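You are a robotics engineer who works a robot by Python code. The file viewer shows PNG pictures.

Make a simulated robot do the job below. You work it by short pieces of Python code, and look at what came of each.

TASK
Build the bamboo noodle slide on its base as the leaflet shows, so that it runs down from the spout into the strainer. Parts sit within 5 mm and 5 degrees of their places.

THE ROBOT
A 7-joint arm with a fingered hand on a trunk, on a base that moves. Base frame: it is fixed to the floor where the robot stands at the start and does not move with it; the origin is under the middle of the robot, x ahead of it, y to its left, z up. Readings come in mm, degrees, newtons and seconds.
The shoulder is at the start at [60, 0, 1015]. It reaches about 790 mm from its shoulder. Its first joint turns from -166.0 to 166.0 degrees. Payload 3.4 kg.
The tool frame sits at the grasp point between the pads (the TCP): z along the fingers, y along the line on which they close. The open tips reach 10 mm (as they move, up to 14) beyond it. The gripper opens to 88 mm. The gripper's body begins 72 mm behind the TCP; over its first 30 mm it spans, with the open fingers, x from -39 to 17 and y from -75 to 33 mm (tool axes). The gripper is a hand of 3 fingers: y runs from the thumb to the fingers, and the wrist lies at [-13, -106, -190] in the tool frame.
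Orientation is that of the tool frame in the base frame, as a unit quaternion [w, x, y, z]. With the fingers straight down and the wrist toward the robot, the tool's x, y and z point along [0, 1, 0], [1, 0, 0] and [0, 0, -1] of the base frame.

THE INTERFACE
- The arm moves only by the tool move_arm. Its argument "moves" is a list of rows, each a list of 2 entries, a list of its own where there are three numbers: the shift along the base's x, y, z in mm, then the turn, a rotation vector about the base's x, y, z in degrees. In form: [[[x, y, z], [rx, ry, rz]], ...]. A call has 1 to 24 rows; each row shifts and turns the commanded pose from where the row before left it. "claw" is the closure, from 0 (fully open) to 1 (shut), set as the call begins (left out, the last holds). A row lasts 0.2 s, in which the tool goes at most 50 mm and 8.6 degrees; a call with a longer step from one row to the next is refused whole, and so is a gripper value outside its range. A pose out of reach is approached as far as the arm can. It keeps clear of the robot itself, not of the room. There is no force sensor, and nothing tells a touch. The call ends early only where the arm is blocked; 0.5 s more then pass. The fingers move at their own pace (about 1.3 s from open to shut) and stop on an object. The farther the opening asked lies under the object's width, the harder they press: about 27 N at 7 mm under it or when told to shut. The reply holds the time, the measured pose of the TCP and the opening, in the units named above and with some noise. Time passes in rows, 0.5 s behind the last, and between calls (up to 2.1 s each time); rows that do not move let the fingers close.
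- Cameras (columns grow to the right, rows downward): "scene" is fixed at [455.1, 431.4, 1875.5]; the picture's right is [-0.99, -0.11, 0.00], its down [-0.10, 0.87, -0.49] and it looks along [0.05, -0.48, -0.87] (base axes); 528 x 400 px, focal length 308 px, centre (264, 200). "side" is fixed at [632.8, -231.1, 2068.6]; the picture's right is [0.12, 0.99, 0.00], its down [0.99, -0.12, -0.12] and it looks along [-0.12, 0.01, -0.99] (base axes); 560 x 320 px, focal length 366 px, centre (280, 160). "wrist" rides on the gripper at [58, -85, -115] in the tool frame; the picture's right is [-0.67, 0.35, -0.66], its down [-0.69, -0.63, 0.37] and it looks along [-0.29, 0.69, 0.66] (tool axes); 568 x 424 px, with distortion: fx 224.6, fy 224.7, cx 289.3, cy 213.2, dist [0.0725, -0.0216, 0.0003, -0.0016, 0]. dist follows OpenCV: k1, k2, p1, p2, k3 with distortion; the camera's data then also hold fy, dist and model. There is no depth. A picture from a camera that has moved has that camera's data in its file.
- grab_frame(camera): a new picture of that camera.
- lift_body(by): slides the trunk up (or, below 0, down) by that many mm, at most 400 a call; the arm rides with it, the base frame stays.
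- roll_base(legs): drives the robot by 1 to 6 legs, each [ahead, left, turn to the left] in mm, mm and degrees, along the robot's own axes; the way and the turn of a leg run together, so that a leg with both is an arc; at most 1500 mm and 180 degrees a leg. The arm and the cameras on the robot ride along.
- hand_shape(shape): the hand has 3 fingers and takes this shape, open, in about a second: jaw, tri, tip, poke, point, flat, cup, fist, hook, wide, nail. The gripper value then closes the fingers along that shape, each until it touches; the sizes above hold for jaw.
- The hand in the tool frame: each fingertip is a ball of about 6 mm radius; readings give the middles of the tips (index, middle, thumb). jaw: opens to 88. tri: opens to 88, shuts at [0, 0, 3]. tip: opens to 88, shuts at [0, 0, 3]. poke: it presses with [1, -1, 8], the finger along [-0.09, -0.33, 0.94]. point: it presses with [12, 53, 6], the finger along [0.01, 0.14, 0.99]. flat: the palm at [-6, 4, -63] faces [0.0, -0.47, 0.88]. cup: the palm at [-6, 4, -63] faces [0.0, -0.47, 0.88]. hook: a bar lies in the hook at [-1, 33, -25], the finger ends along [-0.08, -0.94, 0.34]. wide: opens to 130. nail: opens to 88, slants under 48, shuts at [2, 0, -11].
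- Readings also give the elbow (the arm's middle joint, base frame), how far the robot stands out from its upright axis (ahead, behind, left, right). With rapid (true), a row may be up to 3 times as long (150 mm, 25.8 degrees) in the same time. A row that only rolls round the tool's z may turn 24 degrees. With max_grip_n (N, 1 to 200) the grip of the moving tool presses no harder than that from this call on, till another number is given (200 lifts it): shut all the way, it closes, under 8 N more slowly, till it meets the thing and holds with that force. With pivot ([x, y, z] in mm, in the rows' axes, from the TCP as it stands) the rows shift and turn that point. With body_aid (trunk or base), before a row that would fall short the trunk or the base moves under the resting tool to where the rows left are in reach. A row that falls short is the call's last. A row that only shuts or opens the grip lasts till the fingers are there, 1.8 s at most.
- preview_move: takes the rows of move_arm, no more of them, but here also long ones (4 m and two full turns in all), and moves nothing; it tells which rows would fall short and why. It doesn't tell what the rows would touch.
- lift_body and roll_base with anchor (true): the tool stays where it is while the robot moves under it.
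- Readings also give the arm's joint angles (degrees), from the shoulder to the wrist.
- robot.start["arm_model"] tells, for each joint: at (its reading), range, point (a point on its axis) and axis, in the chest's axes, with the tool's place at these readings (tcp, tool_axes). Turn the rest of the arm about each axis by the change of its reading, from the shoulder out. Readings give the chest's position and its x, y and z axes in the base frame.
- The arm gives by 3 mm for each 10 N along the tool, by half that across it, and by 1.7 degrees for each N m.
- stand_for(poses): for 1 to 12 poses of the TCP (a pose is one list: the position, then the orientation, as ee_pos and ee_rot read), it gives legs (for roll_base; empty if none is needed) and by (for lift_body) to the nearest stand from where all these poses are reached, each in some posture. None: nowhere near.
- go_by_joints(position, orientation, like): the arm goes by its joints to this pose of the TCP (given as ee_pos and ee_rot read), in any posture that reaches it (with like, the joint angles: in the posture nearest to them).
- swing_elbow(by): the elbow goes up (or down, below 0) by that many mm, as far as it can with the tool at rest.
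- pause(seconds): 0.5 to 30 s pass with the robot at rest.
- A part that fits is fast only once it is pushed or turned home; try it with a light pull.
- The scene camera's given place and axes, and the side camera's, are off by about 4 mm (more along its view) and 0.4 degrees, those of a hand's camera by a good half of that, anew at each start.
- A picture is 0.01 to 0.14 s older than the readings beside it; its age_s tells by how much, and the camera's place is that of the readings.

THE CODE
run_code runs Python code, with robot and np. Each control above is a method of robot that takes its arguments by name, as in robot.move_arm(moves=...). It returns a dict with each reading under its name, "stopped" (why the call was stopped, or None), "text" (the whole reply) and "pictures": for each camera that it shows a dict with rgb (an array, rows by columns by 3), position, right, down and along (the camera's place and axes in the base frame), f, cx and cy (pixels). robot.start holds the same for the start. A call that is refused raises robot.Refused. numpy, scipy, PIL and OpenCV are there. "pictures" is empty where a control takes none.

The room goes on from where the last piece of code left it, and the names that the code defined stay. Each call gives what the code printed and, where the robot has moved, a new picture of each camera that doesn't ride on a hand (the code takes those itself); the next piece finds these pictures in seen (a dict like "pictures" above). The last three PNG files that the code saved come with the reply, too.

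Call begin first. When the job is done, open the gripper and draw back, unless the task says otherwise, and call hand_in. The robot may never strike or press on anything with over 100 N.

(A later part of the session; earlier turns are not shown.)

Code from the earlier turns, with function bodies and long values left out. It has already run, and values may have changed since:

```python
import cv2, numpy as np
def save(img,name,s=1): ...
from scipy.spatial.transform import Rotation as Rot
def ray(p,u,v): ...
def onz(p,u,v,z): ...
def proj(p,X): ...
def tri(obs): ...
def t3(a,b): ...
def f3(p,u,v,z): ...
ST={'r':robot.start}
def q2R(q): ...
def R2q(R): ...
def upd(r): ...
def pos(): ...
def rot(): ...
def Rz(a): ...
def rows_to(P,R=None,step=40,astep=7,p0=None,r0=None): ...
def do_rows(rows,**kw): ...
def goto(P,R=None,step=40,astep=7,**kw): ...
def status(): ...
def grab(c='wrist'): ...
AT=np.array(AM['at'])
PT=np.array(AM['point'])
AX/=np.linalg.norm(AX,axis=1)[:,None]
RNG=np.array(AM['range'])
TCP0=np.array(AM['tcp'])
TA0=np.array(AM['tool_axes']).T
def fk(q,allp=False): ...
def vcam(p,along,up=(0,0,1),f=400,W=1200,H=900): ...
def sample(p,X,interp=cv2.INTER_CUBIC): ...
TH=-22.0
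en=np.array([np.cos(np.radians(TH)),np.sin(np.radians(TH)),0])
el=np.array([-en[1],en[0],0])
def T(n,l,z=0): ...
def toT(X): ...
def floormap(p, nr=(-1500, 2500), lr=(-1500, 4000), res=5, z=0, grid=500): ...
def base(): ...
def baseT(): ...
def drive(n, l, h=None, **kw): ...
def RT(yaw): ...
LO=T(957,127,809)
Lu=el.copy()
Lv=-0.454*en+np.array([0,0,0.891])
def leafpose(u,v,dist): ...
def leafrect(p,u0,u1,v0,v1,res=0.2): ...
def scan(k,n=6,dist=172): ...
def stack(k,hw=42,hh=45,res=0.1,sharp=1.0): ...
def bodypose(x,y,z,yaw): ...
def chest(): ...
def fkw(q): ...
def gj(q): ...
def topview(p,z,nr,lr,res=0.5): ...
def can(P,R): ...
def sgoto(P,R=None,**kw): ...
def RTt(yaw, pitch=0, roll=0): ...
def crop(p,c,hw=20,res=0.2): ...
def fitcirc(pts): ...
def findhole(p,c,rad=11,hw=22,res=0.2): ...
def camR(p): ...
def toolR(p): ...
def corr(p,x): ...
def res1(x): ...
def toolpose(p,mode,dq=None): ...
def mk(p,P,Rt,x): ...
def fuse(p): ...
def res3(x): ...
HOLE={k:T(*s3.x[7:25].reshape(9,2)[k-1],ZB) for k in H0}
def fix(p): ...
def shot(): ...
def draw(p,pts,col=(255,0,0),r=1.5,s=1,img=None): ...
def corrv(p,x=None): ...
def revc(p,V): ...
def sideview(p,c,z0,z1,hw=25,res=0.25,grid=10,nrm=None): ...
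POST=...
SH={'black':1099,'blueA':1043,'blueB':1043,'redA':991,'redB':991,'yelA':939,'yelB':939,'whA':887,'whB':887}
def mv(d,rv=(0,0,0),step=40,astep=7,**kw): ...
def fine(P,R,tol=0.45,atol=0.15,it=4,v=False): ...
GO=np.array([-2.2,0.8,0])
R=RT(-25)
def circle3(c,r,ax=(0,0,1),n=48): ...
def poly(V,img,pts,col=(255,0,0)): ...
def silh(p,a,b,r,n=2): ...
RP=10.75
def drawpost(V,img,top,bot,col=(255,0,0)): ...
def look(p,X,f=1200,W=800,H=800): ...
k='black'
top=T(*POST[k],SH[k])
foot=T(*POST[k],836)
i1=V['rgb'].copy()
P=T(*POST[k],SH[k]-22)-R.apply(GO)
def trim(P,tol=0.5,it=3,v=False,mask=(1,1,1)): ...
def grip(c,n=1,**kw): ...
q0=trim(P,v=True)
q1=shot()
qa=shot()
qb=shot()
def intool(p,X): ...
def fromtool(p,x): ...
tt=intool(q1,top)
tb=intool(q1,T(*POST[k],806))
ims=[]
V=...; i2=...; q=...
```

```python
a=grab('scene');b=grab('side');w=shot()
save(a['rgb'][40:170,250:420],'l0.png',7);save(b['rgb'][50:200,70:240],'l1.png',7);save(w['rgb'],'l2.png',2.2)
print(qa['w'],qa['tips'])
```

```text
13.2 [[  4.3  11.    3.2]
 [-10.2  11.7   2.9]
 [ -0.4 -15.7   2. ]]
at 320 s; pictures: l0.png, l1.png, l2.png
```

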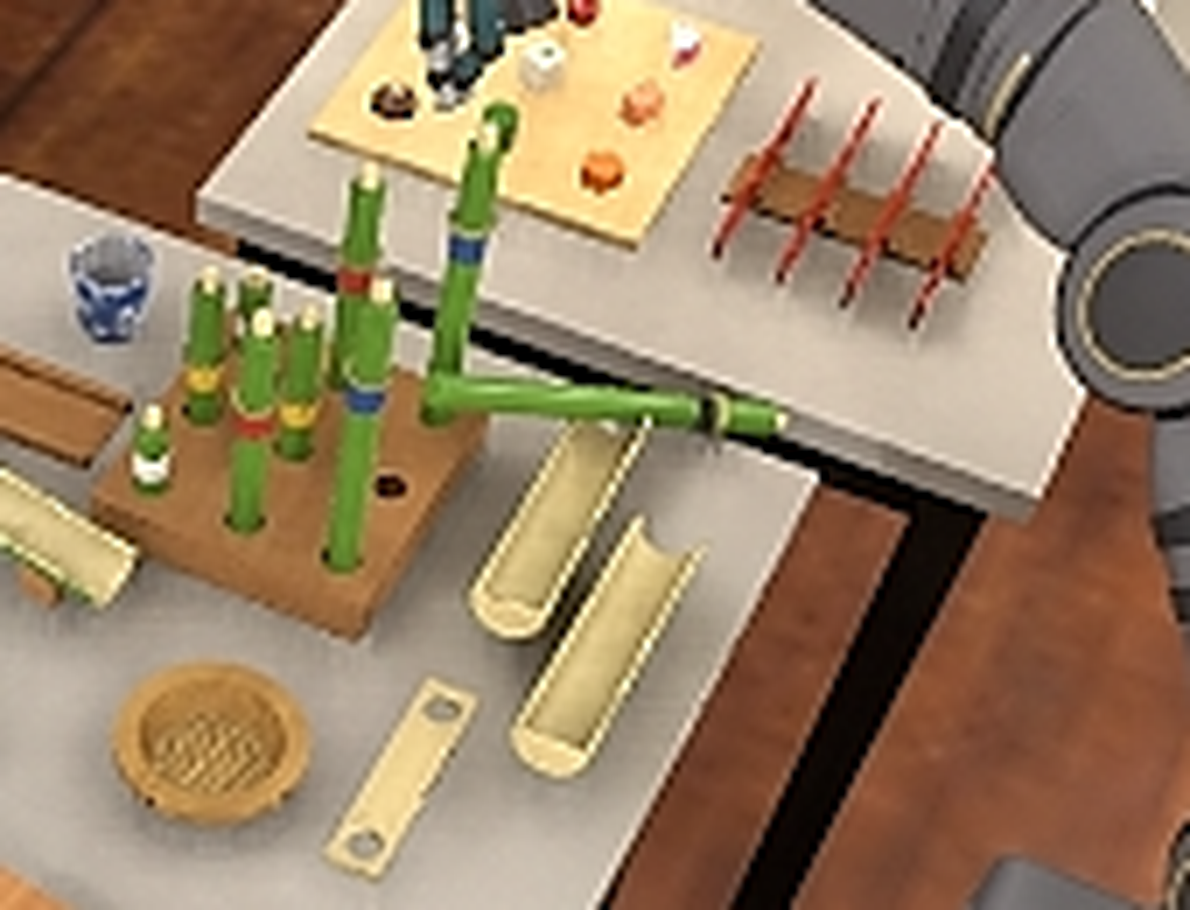

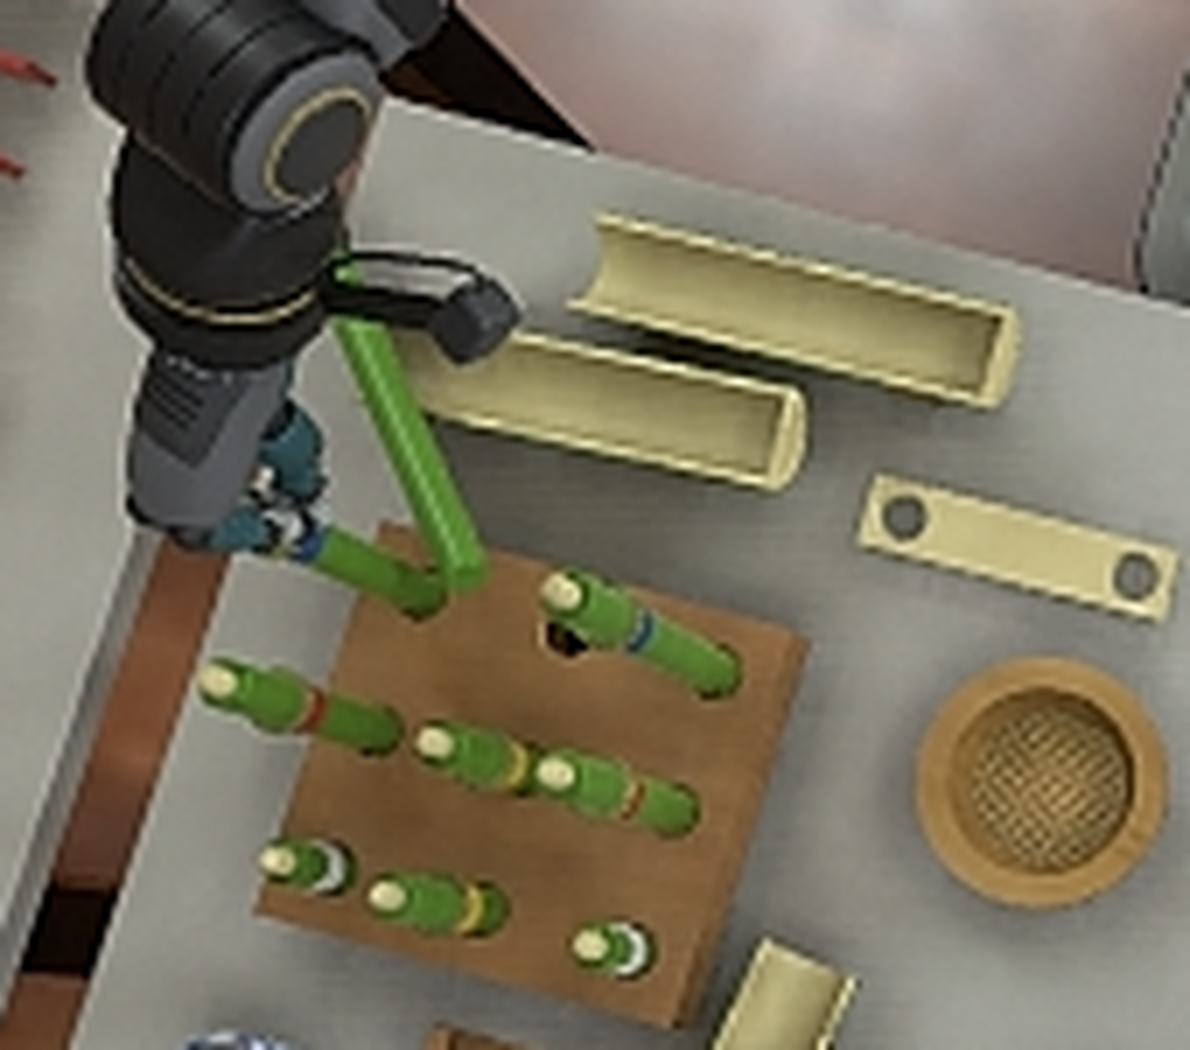

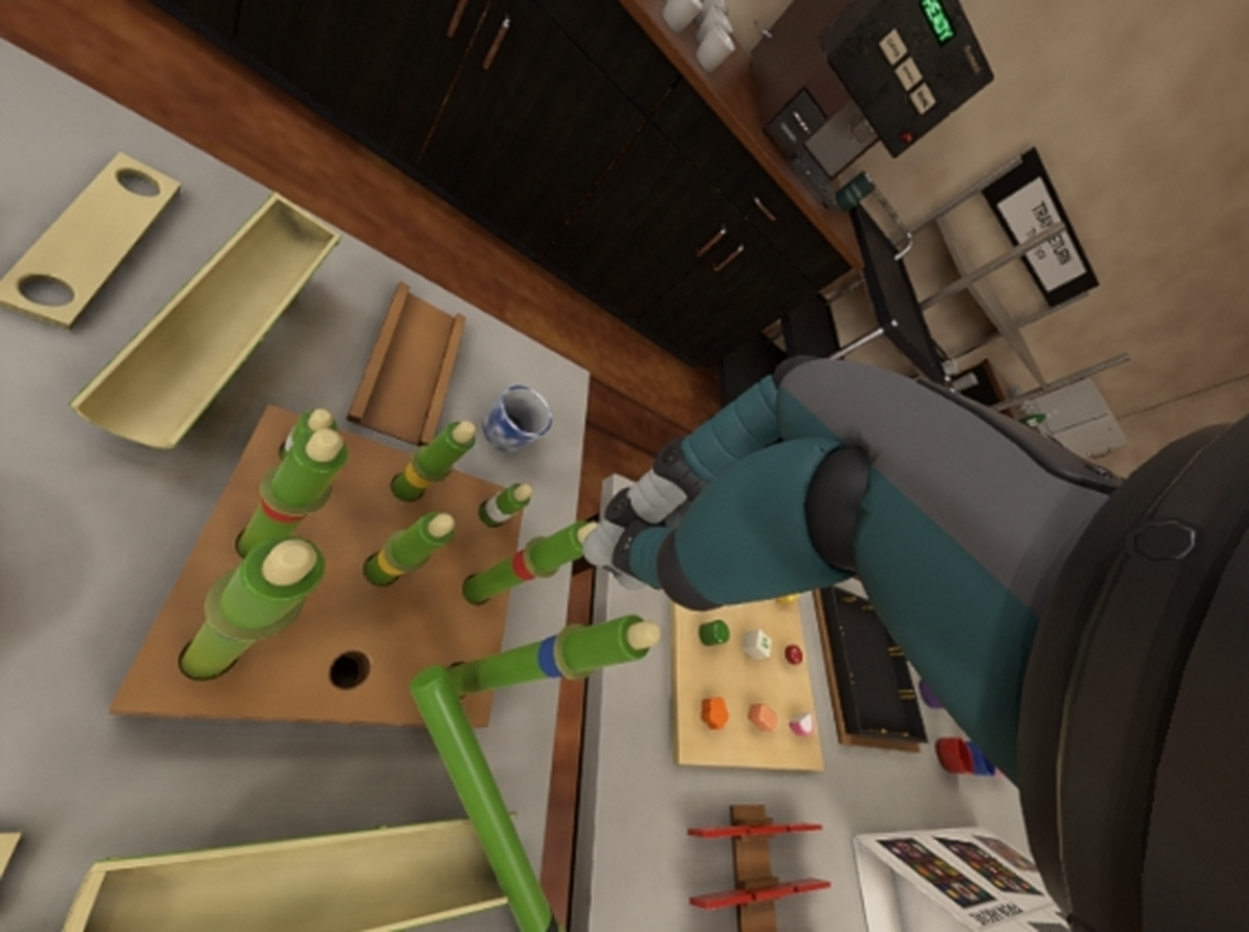

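```python
FP=[w]
grip(0.5)
for n,l,z,yaw in [(520,-480,1130,-25),(420,-540,1050,-10),(400,-440,1020,-60),(350,-400,960,-50)]:
    r=sgoto(T(n,l,z),RT(yaw))
    if r is None or r['stopped']: break
    upd(robot.pause(seconds=.5));FP.append(shot());print(FP[-1]['j'])
VF=[vcam(p,T(450,-535,850)-p['position'],f=1000,W=1000,H=900) for p in FP]
save(VF[2]['rgb'],'l0.png');save(VF[3]['rgb'],'l1.png');save(VF[4]['rgb'],'l2.png')
```

```text
[56.0, 34.1, 33.1, 63.7, -15.9, 50.3, -3.2]
[83.8, 36.4, 45.3, 81.1, -1.9, 42.0, -40.8]
[40.5, 9.7, 9.2, 115.0, -40.8, 27.6, 59.7]
[38.2, 4.6, 3.9, 134.0, -60.3, 10.9, 72.3]
at 329 s; pictures: scene, side, l0.png, l1.png, l2.png
```

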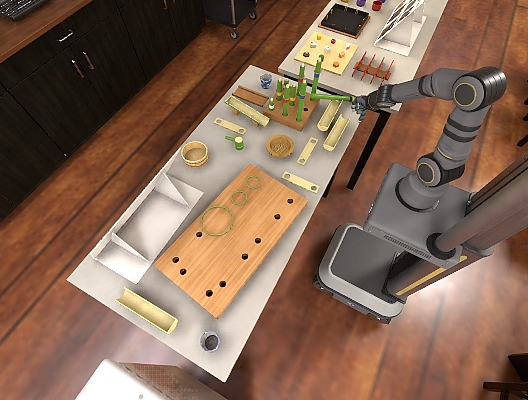

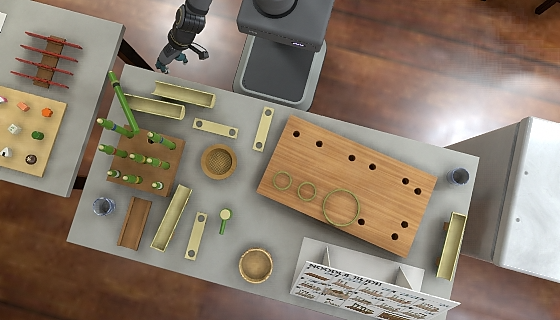

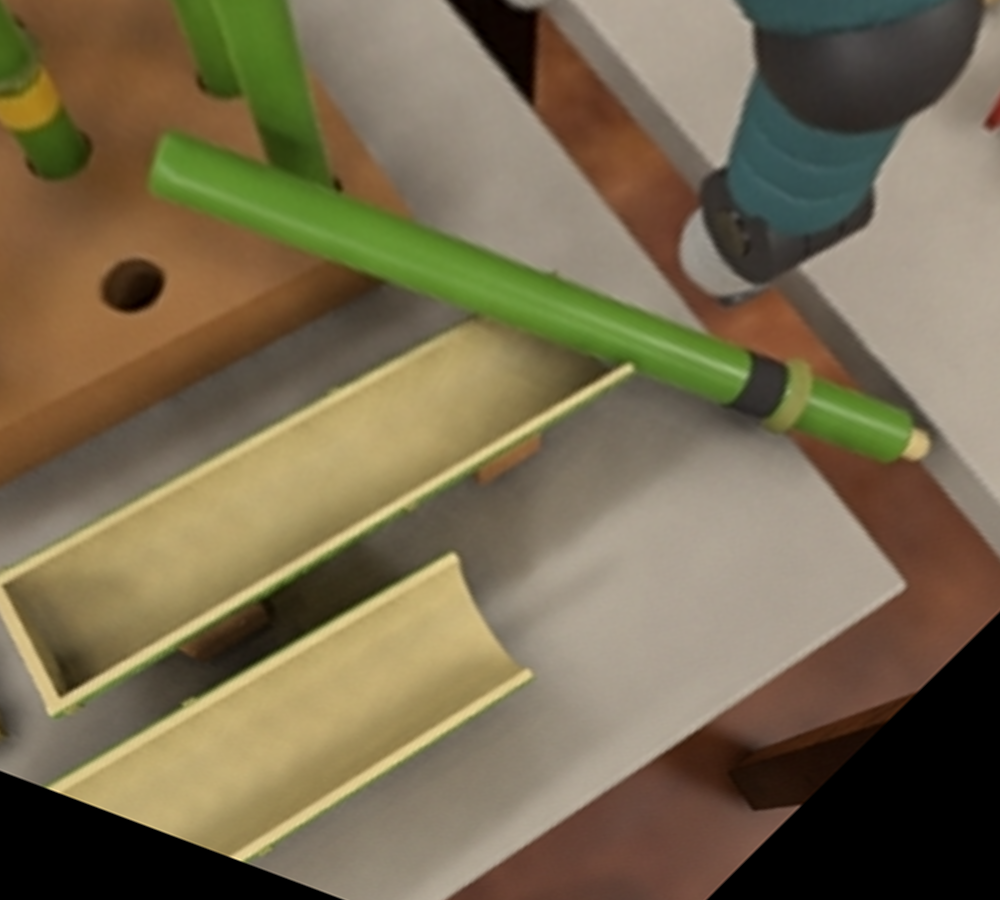

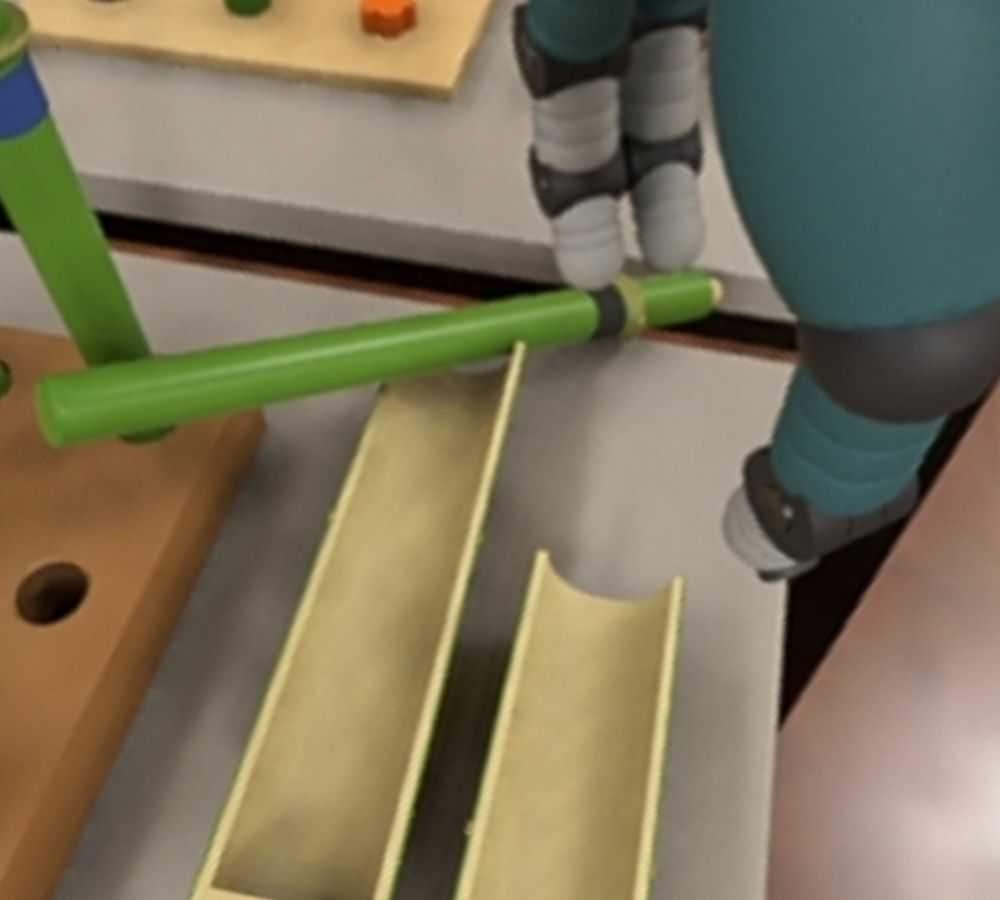

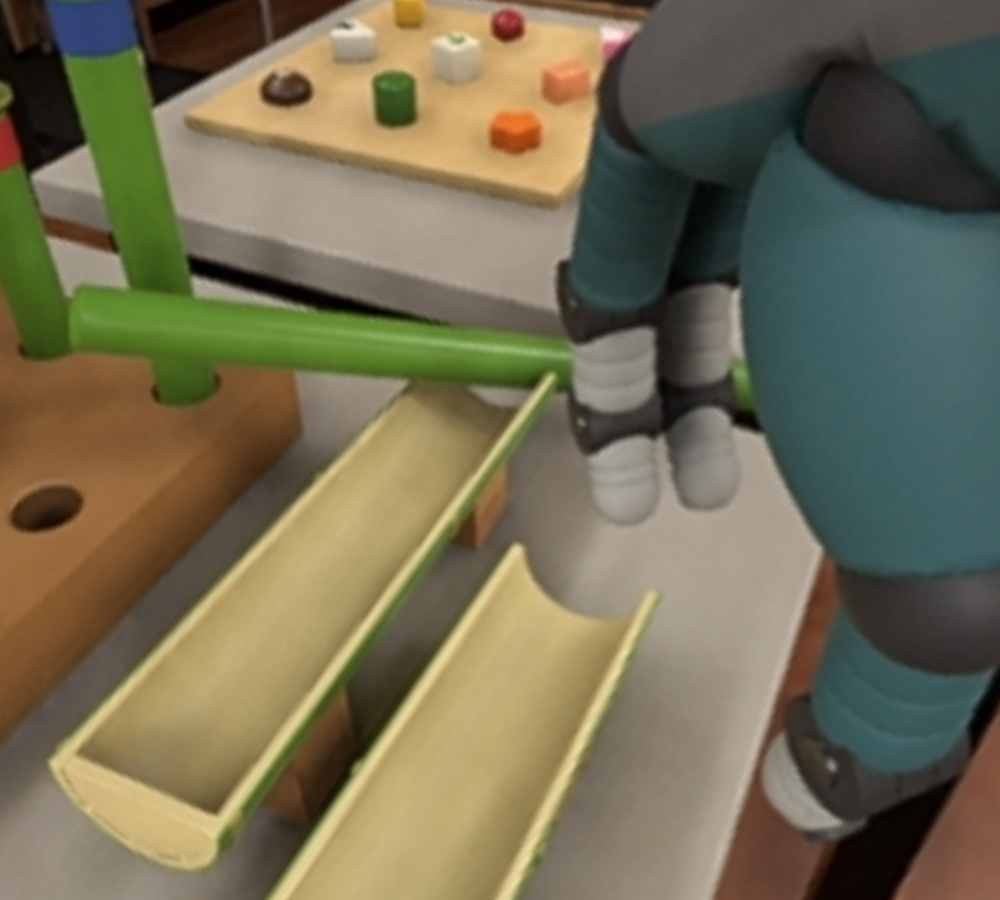

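```python
a,b,c=VF[2],VF[3],VF[4]
for k,v in {'bottom':[(a,163,163),(b,50,412),(c,80,319)],'pin':[(a,917,444),(b,712,293)],'collar':[(a,789,397),(b,631,307)],
 'trough near tip':[(a,632,368),(b,520,344),(c,553,376)],'trough closed nr':[(a,53,712),(c,218,822)],'trough closed far':[(a,0,580),(c,52,762)],
 'tr2 tip far':[(a,454,554),(b,542,552),(c,518,546)],'tr2 tip near':[(a,531,674),(b,680,579),(c,655,593)],'rack hole':[(a,133,285),(b,52,593),(c,47,507)]}.items():
    X,e=tri(v);print(k,toT(X),e)
print(toT(onz(a,905,585,800)))
Fb=tri([(a,163,163),(b,50,412),(c,80,319)])[0];Fp=tri([(a,917,444),(b,712,293)])[0]
print(np.linalg.norm(Fb-Fp))
ax=(Fp-Fb)/np.linalg.norm(Fp-Fb)
ims=[]
for V in VF[1:5]:
    im=V['rgb'].copy();drawpost(V,im,Fp-8*ax,Fb);ims.append(im)
save(np.vstack([np.hstack(ims[:2]),np.hstack(ims[2:])]),'l0.png',.8)
```

```text
bottom [ 576.  -485.9  897.3] [0.2 0.2 0.3]
pin [ 382.4 -691.5  788.6] [0.9 0.9]
collar [ 418.5 -644.3  819.4] [2. 2.]
trough near tip [ 455.1 -594.1  839.9] [0.1 0.4 0.3]
trough closed nr [ 445.6 -377.5  863.3] [0.4 0.4]
trough closed far [ 496.3 -376.2  854.5] [1.2 1.2]
tr2 tip far [ 428.9 -503.8  841.2] [0.6 0.7 0.1]
tr2 tip near [ 382.6 -504.3  840.5] [0.3 0.6 0.3]
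rack hole [ 584.6 -456.   835.6] [0.4 0.7 0.3]
[ 341.2 -644.2  800. ]
302.6564968644446
at 329 s; pictures: l0.png
```

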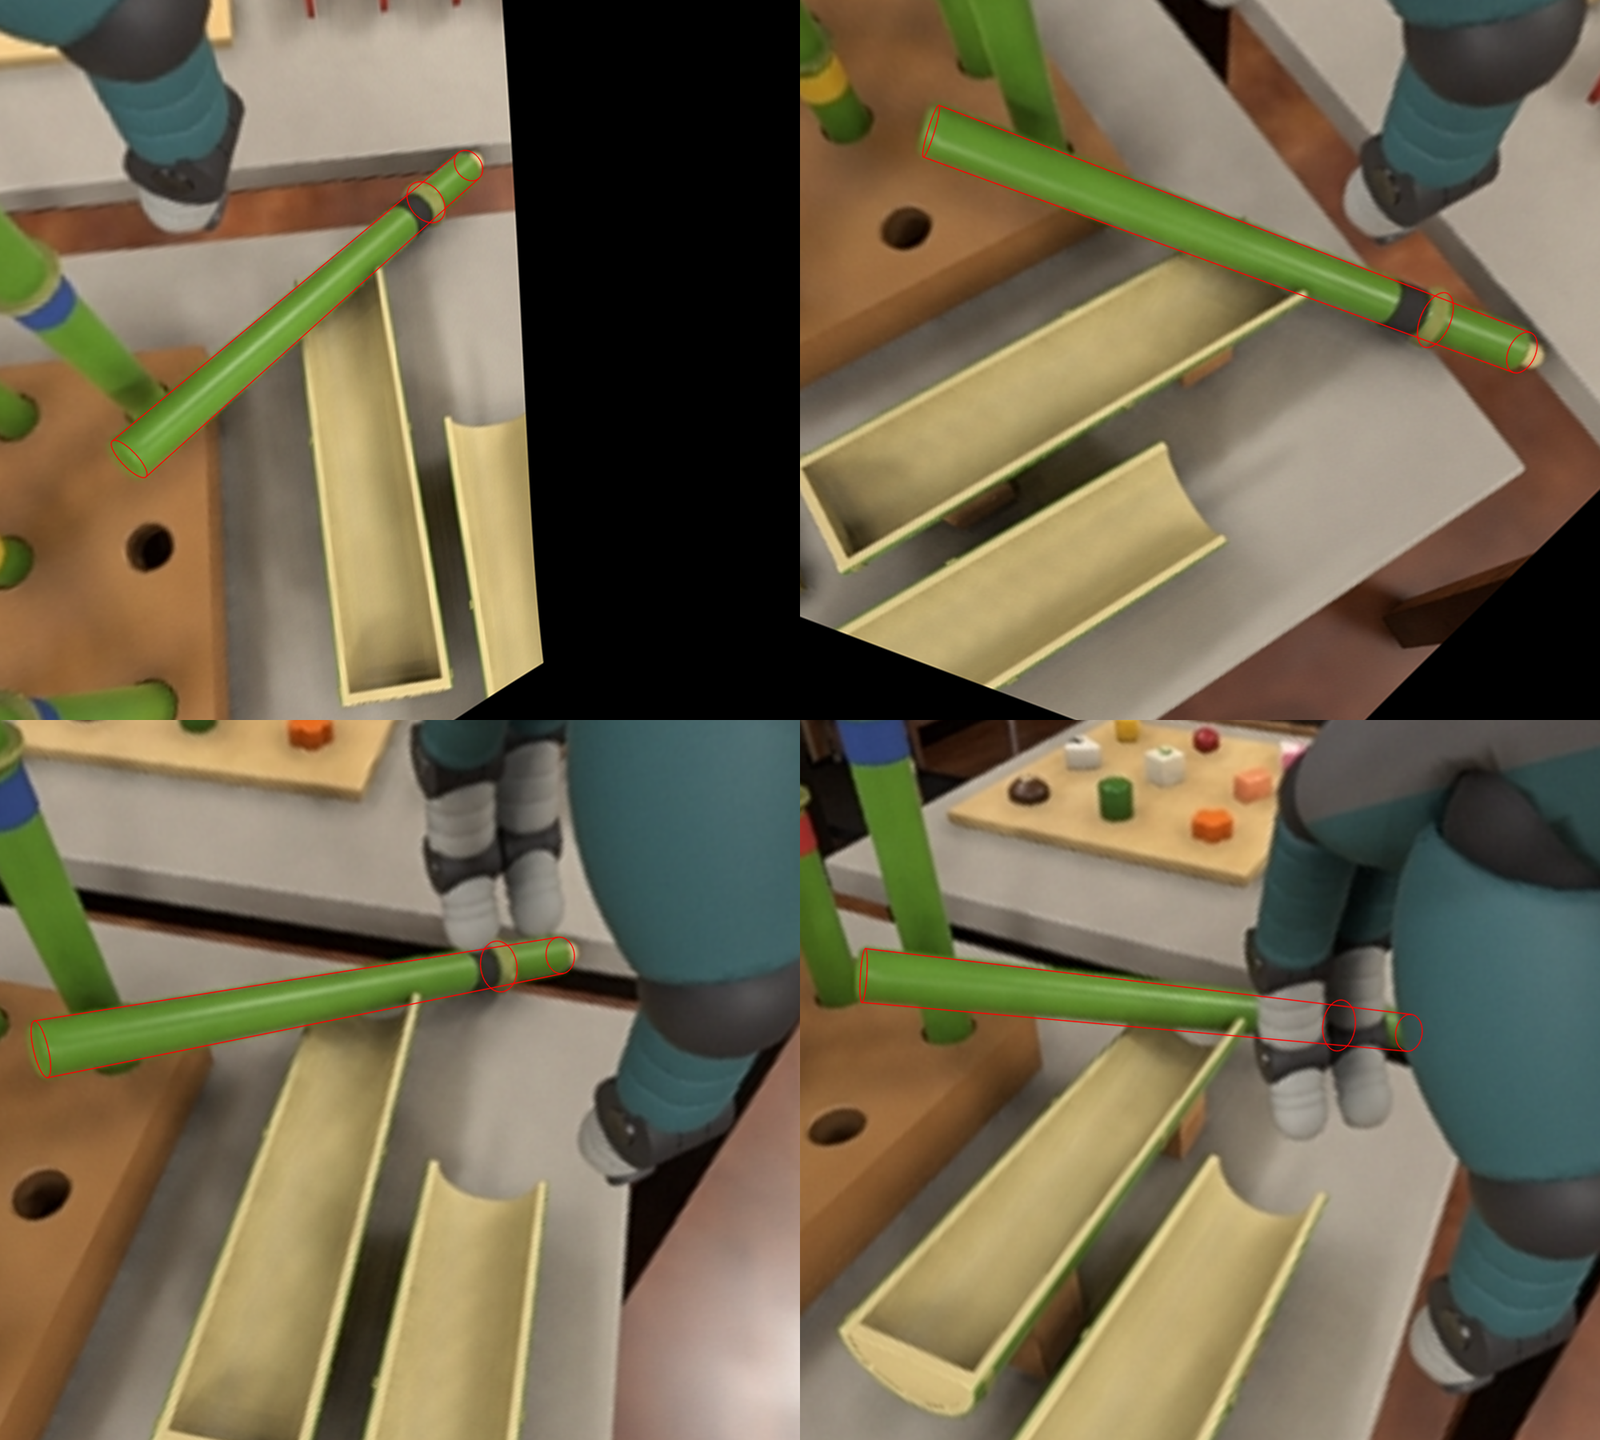

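```python
ZBOT=805.5
k='blueA';top=T(*POST[k],SH[k]);foot=T(*POST[k],836);R=RT(-25)
goto(T(420,-400,1100),R,claw=0.5)
P=T(*POST[k],SH[k]-22)-R.apply([-1.5,0,0])
sgoto(P+[0,0,70],R);trim(P+[0,0,70],it=1);mv([0,0,-70],step=20);q0=trim(P,v=True)
seq=[q0]
grip(0.68);grip(1.0,max_grip_n=5);upd(robot.pause(seconds=1));seq.append(shot())
mv([0,0,18],step=5);upd(robot.pause(seconds=1));seq.append(shot())
for q in seq: print(q['w'],q['tips'].ravel(),toT(q['P']-P))
def showseq(seq,top,name='l1.png',f=1500,W=400,H=1150,mid=70):
    tt=intool(seq[0],top);tb=intool(seq[0],[top[0],top[1],ZBOT]);ims=[]
    for q in seq:
        V=look(q,fromtool(q,[0,0,mid]),f=f,W=W,H=H);i2=V['rgb'].copy();drawpost(V,i2,fromtool(q,tt),fromtool(q,tb));ims.append(i2)
    save(np.hstack(ims),name)
showseq(seq,top,mid=40,f=1300,W=500)
```

```text
err [-0.9  2.3 -1.1]
 err [-0.4  1.2  1.2]
 err [ 0.3 -0.6 -0.8]
 err [ 0.6 -0.7 -0.4]
43.4 [  4.7  27.5   2.7  -8.9  27.8   3.    0.8 -29.1   2.2] [-0.6  0.7  0.4]
15.9 [  5.9  13.3   2.6  -9.4  14.6   3.5  -0.8 -15.9   2. ] [-0.6  0.7  0.3]
15.9 [  5.9  13.3   2.6  -9.4  14.6   3.5  -0.8 -15.9   2. ] [ 0.3  1.8 18.3]
at 342 s; pictures: scene, side, l1.png
```

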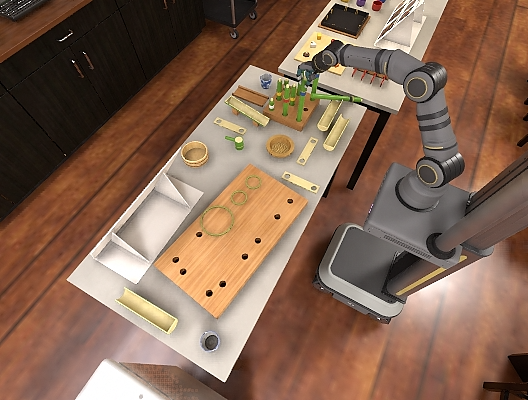

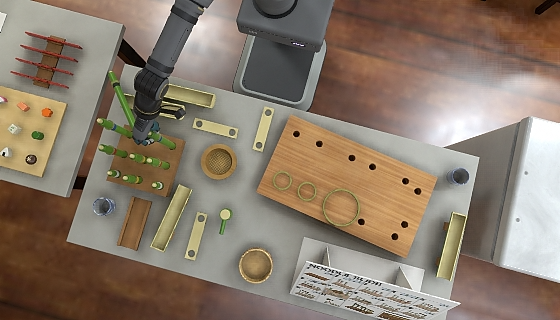

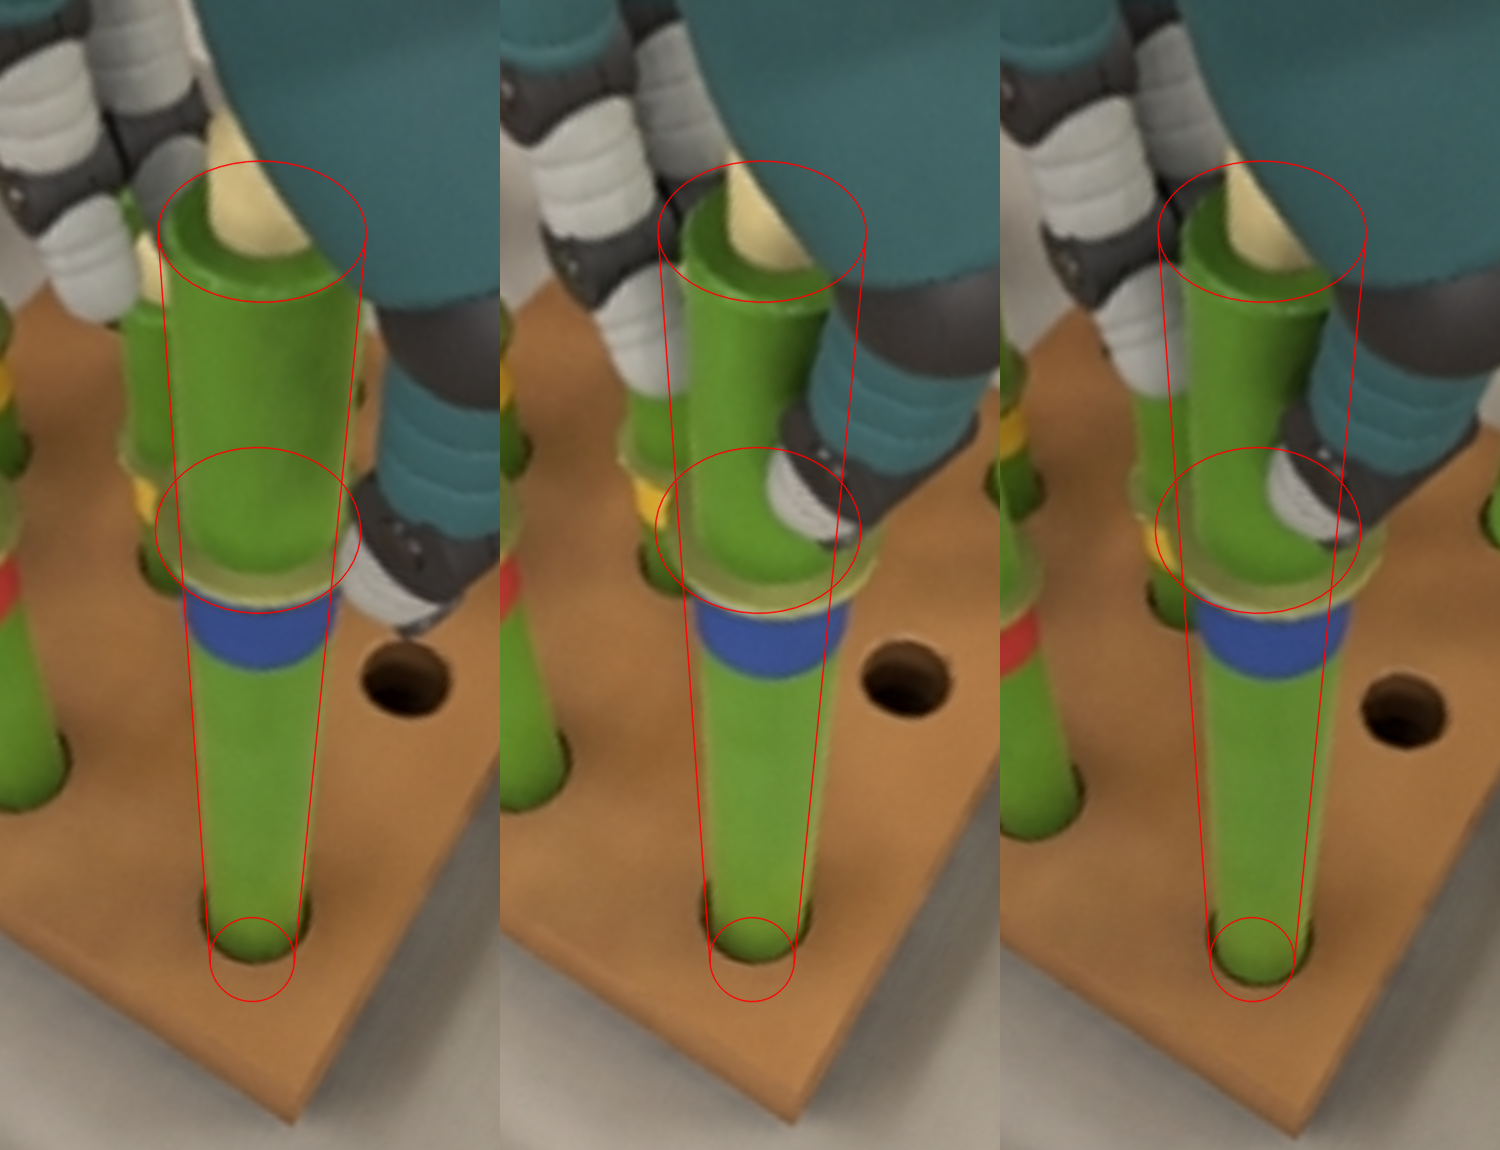

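```python
def holeview(q,c,hw=20,res=0.1,r=(13,)):
    im=np.ascontiguousarray(crop(q,c,hw,res))
    for rr in r: cv2.circle(im,(int(hw/res),int(hw/res)),int(rr/res),(0,255,255),1,cv2.LINE_AA)
    return im
tests=[]
def wig(ds):
    out=[]
    for d in ds:
        mv(R.apply(d),step=3);upd(robot.pause(seconds=.7));q=shot();out.append(q);print(d,R.inv().apply(q['P']-P),q['w'],q['tips'].ravel())
    return out
tests=wig([[0,-5,0],[0,10,0],[0,-5,0],[-5,0,0],[10,0,0],[-5,0,0]])
ims=[holeview(q,foot) for q in seq[:1]+seq[2:]+tests]
save(np.vstack([np.hstack(ims[:4]),np.hstack(ims[4:])]),'l1.png')
print('tool x,y in T',toT(R.apply([1,0,0])),toT(R.apply([0,1,0])))
```

```text
[0, -5, 0] [  0.8  -5.5 -19.1] 15.9 [  5.9  13.3   2.6  -9.4  14.6   3.5  -0.8 -15.9   2. ]
[0, 10, 0] [  1.4   2.8 -18.9] 15.9 [  5.9  13.3   2.6  -9.4  14.6   3.5  -0.8 -15.9   2. ]
[0, -5, 0] [  2.1  -0.8 -18.7] 15.9 [  5.9  13.3   2.6  -9.4  14.6   3.5  -0.8 -15.9   2. ]
[-5, 0, 0] [ -3.5  -1.  -18.1] 15.9 [  5.9  13.3   2.6  -9.4  14.6   3.5  -0.8 -15.9   2. ]
[10, 0, 0] [  5.5  -0.5 -19.1] 15.9 [  5.9  13.3   2.6  -9.4  14.6   3.5  -0.8 -15.9   2. ]
[-5, 0, 0] [  1.   -1.1 -18. ] 15.9 [  5.9  13.3   2.6  -9.4  14.6   3.5  -0.8 -15.9   2. ]
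tool x,y in T [0.4 0.9 0. ] [ 0.9 -0.4  0. ]
at 352 s; pictures: scene, side, l1.png
```

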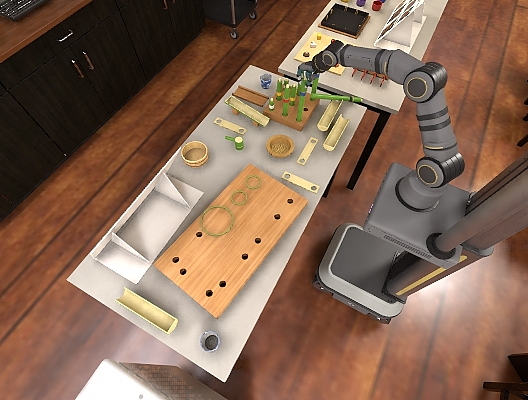

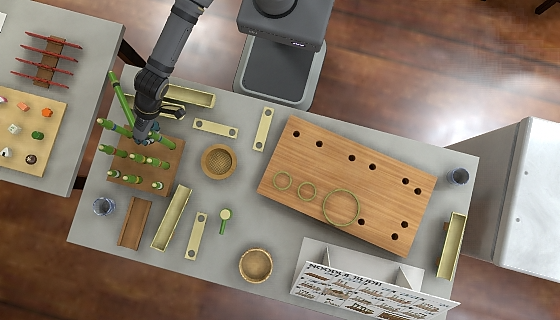

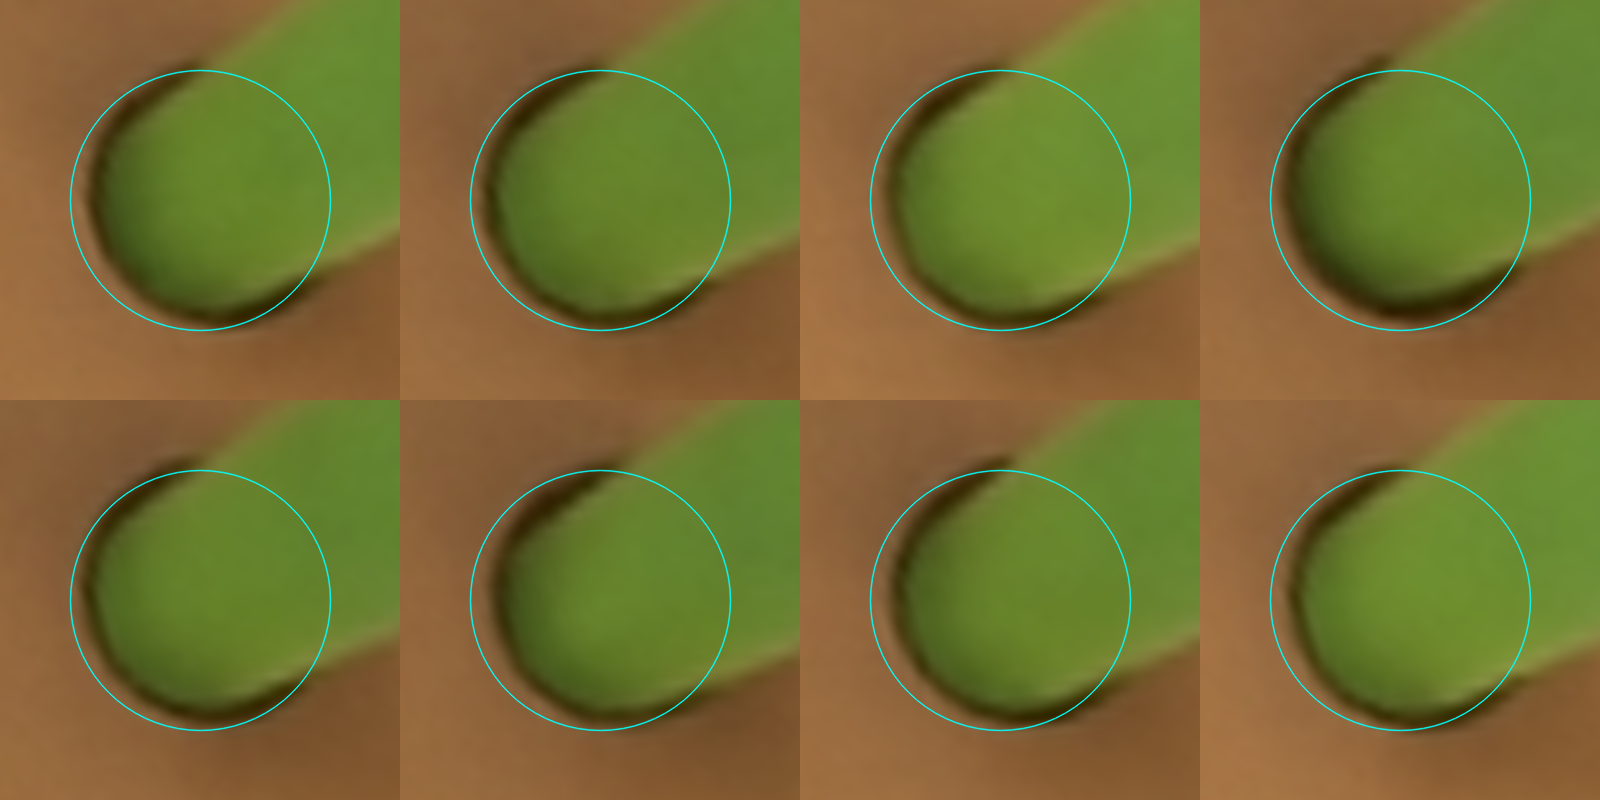

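```python
q=shot();d=P-q['P'];d[2]=0;mv(d);mv([0,0,P[2]-q['P'][2]-0.5],step=5)
grip(0.72);grip(0.5);mv([0,0,75],step=20);status()
# ---- kinematics and clearance model
def ik(P,R,q0,ch=None,it=60):
    c,A=chest() if ch is None else ch
    Pt=A.T@(np.array(P)-c);Rt=A.T@R.as_matrix();q=np.array(q0,float)
    for i in range(it):
        Rm=np.eye(3);t=np.zeros(3);J=[];pa=[]
        for j in range(7):
            pa.append((Rm@PT[j]+t,Rm@AX[j]))
            Ri=cv2.Rodrigues(AX[j]*np.radians(q[j]-AT[j]))[0];t=t+Rm@(PT[j]-Ri@PT[j]);Rm=Rm@Ri
        p=Rm@TCP0+t;e=np.r_[Pt-p,200*cv2.Rodrigues(Rt@(Rm@TA0).T)[0].ravel()]
        if np.linalg.norm(e)<0.6: break
        J=np.array([np.r_[np.cross(a,p-o),200*a] for o,a in pa]).T
        dq=np.degrees(J.T@np.linalg.solve(J@J.T+100*np.eye(6),e));dq*=min(1,12/np.abs(dq).max())
        q=np.clip(q+dq,RNG[:,0]+1,RNG[:,1]-1)
    return q,np.linalg.norm(e)
def seg(a,b,r,n): return [(*(np.array(a,float)+(np.array(b,float)-a)*t),r) for t in np.linspace(0,1,n)]
def handsph(w=45):
    h=w/2+6
    S=seg([5,h,3],[8,h+10,-30],8,4)+seg([-9,h,3],[-12,h+10,-30],8,4)+seg([8,h+10,-30],[8,25,-70],11,3)+seg([-12,h+10,-30],[-12,25,-70],11,3)
    S+=seg([0,-h,2],[0,-h-10,-25],8,4)+seg([0,-h-10,-25],[-5,-50,-70],15,4)
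    S+=seg([-11,8,-90],[-11,-50,-95],29,4)+seg([-13,-58,-126],[-13,-106,-190],48,4)+[(58,-85,-115,24)]+seg([58,-90,-125],[25,-100,-160],18,3)
    return np.array(S)
SCN={}
def addbox(name,c,h,yaw=0): SCN[name]=('box',np.array(c,float),np.array(h,float),Rz(TH+yaw))
def addcap(name,a,b,r): SCN[name]=('cap',np.array(a,float),np.array(b,float),r)
addbox('table',T(661,-3,770),(321,641,30));BY=-8.75
bx=Rz(BY).apply(el);by=Rz(BY).apply(en)   # board axes: bx along the row of tall posts, by away from me
addbox('board',HOLE[1]+bx*222+by*88-[0,0,18],(143,266,18),BY)
addbox('rack',T(655,-455,818),(100,105,18));addbox('freezer',T(430,1300,430),(280,520,430));addbox('table2',T(515,-1230,795),(320,540,35))
SCN['leaflet']=('box',LO+Lu*210+Lv*148,np.array([210,150,6.]),Rot.from_matrix(np.array([Lu,Lv,np.cross(Lu,Lv)]).T))
for l_ in (215,455): addcap(f'gus{l_}',T(775,l_,810),T(860,l_,1000),8)
for k_ in POST: addcap(k_,T(*POST[k_],810),T(*POST[k_],SH[k_]+5),13)
addcap('black',Fb,Fp,12)
addcap('trA',T(405,-310,838),T(405,-485,822),27);addcap('trB',T(474,-398,838),T(478,-573,822),27)
addcap('trC',T(700,-265,822),T(870,-300,838),27);addcap('trD',T(620,598,838),T(790,598,822),27)
addcap('strainer',T(592,-185,790),T(592,-185,791),55);addcap('tub',T(888,-2,810),T(888,-2,811),58);addcap('spout',T(756,-138,810),T(756,-138,840),20)
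addcap('cupL',T(420,590,810),T(420,590,830),28);addcap('cupR',T(805,-545,810),T(805,-545,830),28)
def sdist(S,skip=()):
    best=(1e9,None,None)
    for nm,o in SCN.items():
        if nm in skip: continue
        if o[0]=='box':
            x=np.abs(o[3].inv().apply(S[:,:3]-o[1]))-o[2];d=np.linalg.norm(np.maximum(x,0),axis=1)+np.minimum(x.max(1),0)
        else:
            ab=o[2]-o[1];t=np.clip((S[:,:3]-o[1])@ab/(ab@ab),0,1);d=np.linalg.norm(S[:,:3]-o[1]-t[:,None]*ab,axis=1)-o[3]
        d=d-S[:,3];i=int(np.argmin(d))
        if d[i]<best[0]: best=(round(float(d[i]),1),nm,i)
    return best
def armsph(q,ch=None):
    c,A=chest() if ch is None else ch
    pts=fk(q,True)[2]@A.T+c
    return np.array(seg(pts[1],pts[3],60,4)+seg(pts[3],pts[4],58,3)+seg(pts[4],pts[5],52,6))
def check(way,w=45,held=None,skip=(),hskip=None,q0=None,start=None,ch=None,v=True):
    p0,r0=(pos(),rot()) if start is None else start;q=np.array(ST['r']['joint angles']) if q0 is None else q0;H=handsph(w);out=[]
    for P,R in way:
        rv=(R*r0.inv()).as_rotvec();n=int(max(1,np.linalg.norm(P-p0)/15,np.degrees(np.linalg.norm(rv))/4));bh=ba=bo=(1e9,);em=0
        for t in np.linspace(0,1,n+1)[1:]:
            Pi=p0+(P-p0)*t;Ri=Rot.from_rotvec(rv*t)*r0;q,e=ik(Pi,Ri,q,ch);em=max(em,e)
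            bh=min(bh,sdist(np.c_[Pi+Ri.apply(H[:,:3]),H[:,3]],skip),key=lambda x:x[0]);ba=min(ba,sdist(armsph(q,ch)),key=lambda x:x[0])
            if held is not None: bo=min(bo,sdist(np.c_[Pi+Ri.apply(held[:,:3]),held[:,3]],skip if hskip is None else hskip),key=lambda x:x[0])
        if v: print(toT(P),'ik',round(em,1),'hand',bh,'arm',ba,'held',bo if held is not None else '',q.round())
        out.append((em,bh[0],ba[0],bo[0],q));p0,r0=P,R
    return out
def Rside(zyaw,xdown=True):
    z=Rz(zyaw).apply(en);x=np.array([0,0,-1. if xdown else 1.]);return Rot.from_matrix(np.array([x,np.cross(z,x),z]).T)
for zy in (-90,-70,-50):
    Rs=Rside(zy);Pg=T(*POST['blueA'],955);print(zy)
    check([(T(480,-200,1120),RT(-25)),(Pg-Rs.apply([0,0,90])+[0,0,120],Rs),(Pg-Rs.apply([0,0,60]),Rs),(Pg,Rs)],skip=('blueA',))
```

```text
t 357.4 pos [401.7, -568.9, 1095.5] rot [0.002, 0.93, 0.368, -0.001] w 42.5 j [29.9, 32.8, 13.5, 68.1, -14.1, 43.1, 10.4] elbow [83.6, -296.9, 1305.2] base [-82.0, -143.3, -22.5] trunk [-579.0, 11.0]
-90
[ 480. -200. 1120.] ik 0.6 hand (89.6, 'redA', 0) arm (202.4, 'blueA', 12) held  [ 17.  -1.  17. 107. -22.  41.  37.]
[ 585.  -289.7 1075. ] ik 0.6 hand (100.5, 'redA', 0) arm (207.8, 'board', 12) held  [  -6.   41.    5.   93. -113.   72.   47.]
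[ 585.  -319.7  955. ] ik 0.3 hand (49.5, 'redA', 0) arm (110.0, 'strainer', 12) held  [  -4.   59.    2.   87. -119.   74.   60.]
[ 585.  -379.7  955. ] ik 0.6 hand (18.0, 'redA', 1) arm (103.0, 'strainer', 12) held  [   1.   59.   -2.   88. -124.   69.   64.]
-70
[ 480. -200. 1120.] ik 0.6 hand (89.6, 'redA', 0) arm (202.4, 'blueA', 12) held  [ 17.  -1.  17. 107. -22.  41.  37.]
[ 554.2 -295.1 1075. ] ik 0.0 hand (117.5, 'redA', 0) arm (216.3, 'trA', 12) held  [   6.   27.    9.  119. -141.   64.   66.]
[ 564.5 -323.3  955. ] ik 0.4 hand (46.0, 'trA', 30) arm (103.8, 'trA', 12) held  [   7.   50.    6.  110. -150.   74.   76.]
[ 585.  -379.7  955. ] ik 0.4 hand (21.8, 'redA', 0) arm (70.3, 'trA', 12) held  [  12.   53.    2.  103. -156.   68.   79.]
-50
[ 480. -200. 1120.] ik 0.6 hand (89.6, 'redA', 0) arm (202.4, 'blueA', 12) held  [ 17.  -1.  17. 107. -22.  41.  37.]
[ 527.1 -310.8 1075. ] ik 79.0 hand (131.7, 'trA', 30) arm (194.3, 'trA', 12) held  [  10.   18.   -3.  135. -163.   62.   91.]
[ 546.4 -333.7  955. ] ik 77.3 hand (8.8, 'trA', 30) arm (74.3, 'trA', 12) held  [ -51.   93.  -66.  120. -154.   62.  159.]
[ 585.  -379.7  955. ] ik 0.4 hand (9.2, 'trA', 30) arm (53.1, 'trA', 12) held  [ -39.   96.  -70.  108. -158.   61.  160.]
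at 357 s; pictures: scene, side
```

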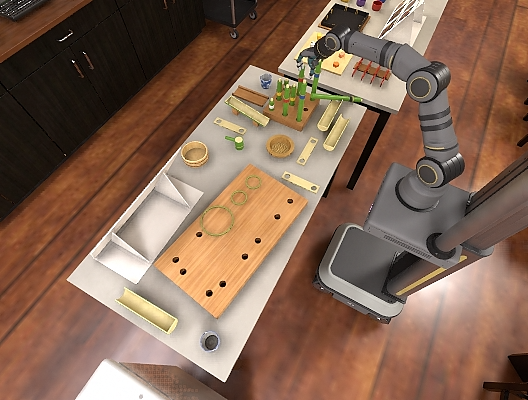

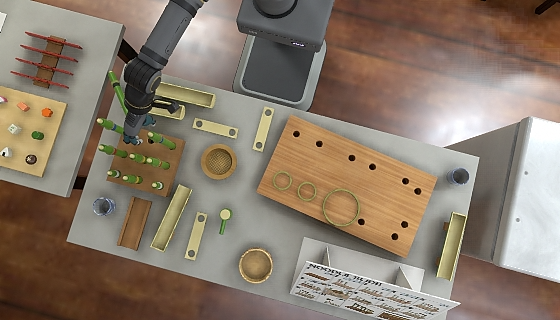

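```python
Rs=Rside(-82);Pg=T(*POST['blueA'],945)-Rs.apply([0,0,0.5])
for P_,R_ in [(T(480,-200,1120),RT(-25)),(Pg-Rs.apply([0,0,90])+[0,0,120],Rs),(Pg-Rs.apply([0,0,60]),Rs)]:
    r=sgoto(P_,R_);status()
    if r is None or r['stopped']: raise SystemExit
fine(Pg-Rs.apply([0,0,60]),Rs,it=1);mv(Rs.apply([0,0,60]),step=15);q0=trim(Pg,v=True)
seq=[q0]
grip(0.68);grip(1.0,max_grip_n=5);upd(robot.pause(seconds=1));seq.append(shot())
mv([0,0,18],step=5);upd(robot.pause(seconds=1));seq.append(shot())
for q in seq: print(q['w'],q['tips'].ravel(),toT(q['P']-Pg))
def showside(seq,tt,tb,name='l1.png',mid=50,f=700,W=520,H=1000):
    ims=[]
    for q in seq:
        V=vcam(q,fromtool(q,[mid,0,0])-q['position'],up=q['Rt'].apply([-1,0,0]),f=f,W=W,H=H);i2=V['rgb'].copy();drawpost(V,i2,fromtool(q,tt),fromtool(q,tb));ims.append(i2)
    save(np.hstack(ims),name)
tt=intool(q0,top);tb=intool(q0,[top[0],top[1],ZBOT]);showside(seq,tt,tb)
```

```text
t 359.6 pos [368.8, -365.1, 1122.2] rot [-0.001, 0.931, 0.364, 0.0] w 42.5 j [15.1, -0.4, 15.3, 106.8, -22.3, 41.6, 37.4] elbow [2.4, -177.8, 1365.3] base [-82.0, -143.3, -22.5] trunk [-579.0, 11.0]
t 363.0 pos [423.2, -484.5, 1062.8] rot [-0.433, -0.557, -0.437, 0.558] w 42.5 j [-1.9, 36.8, 6.3, 103.7, -123.2, 68.8, 55.2] elbow [146.2, -227.2, 1292.4] base [-82.0, -143.3, -22.5] trunk [-579.0, 11.0]
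t 364.4 pos [413.9, -513.2, 947.2] rot [-0.439, -0.557, -0.432, 0.558] w 42.5 j [0.3, 56.9, 3.7, 96.4, -131.6, 74.3, 68.2] elbow [190.8, -255.0, 1220.9] base [-82.0, -143.3, -22.5] trunk [-579.0, 11.0]
 err [-1.3 -1.4  1.1]
 err [ 0.8  0.8 -0.7]
 err [ 0.4 -1.5 -0.1]
 err [0.6 0.6 0.1]
42.5 [  4.9  28.1   2.7 -10.1  28.    2.8  -0.1 -28.2   2.8] [-0.6 -0.6 -0.1]
17.1 [  5.1  14.3   3.4  -9.4  14.1   3.5   0.4 -16.2   2.4] [-0.8 -0.6 -0.4]
16.4 [  5.1  14.3   3.4  -9.1  14.2   4.1  -0.6 -15.8   3. ] [-0.3 -0.4 17.3]
at 375 s; pictures: scene, side, l1.png
```

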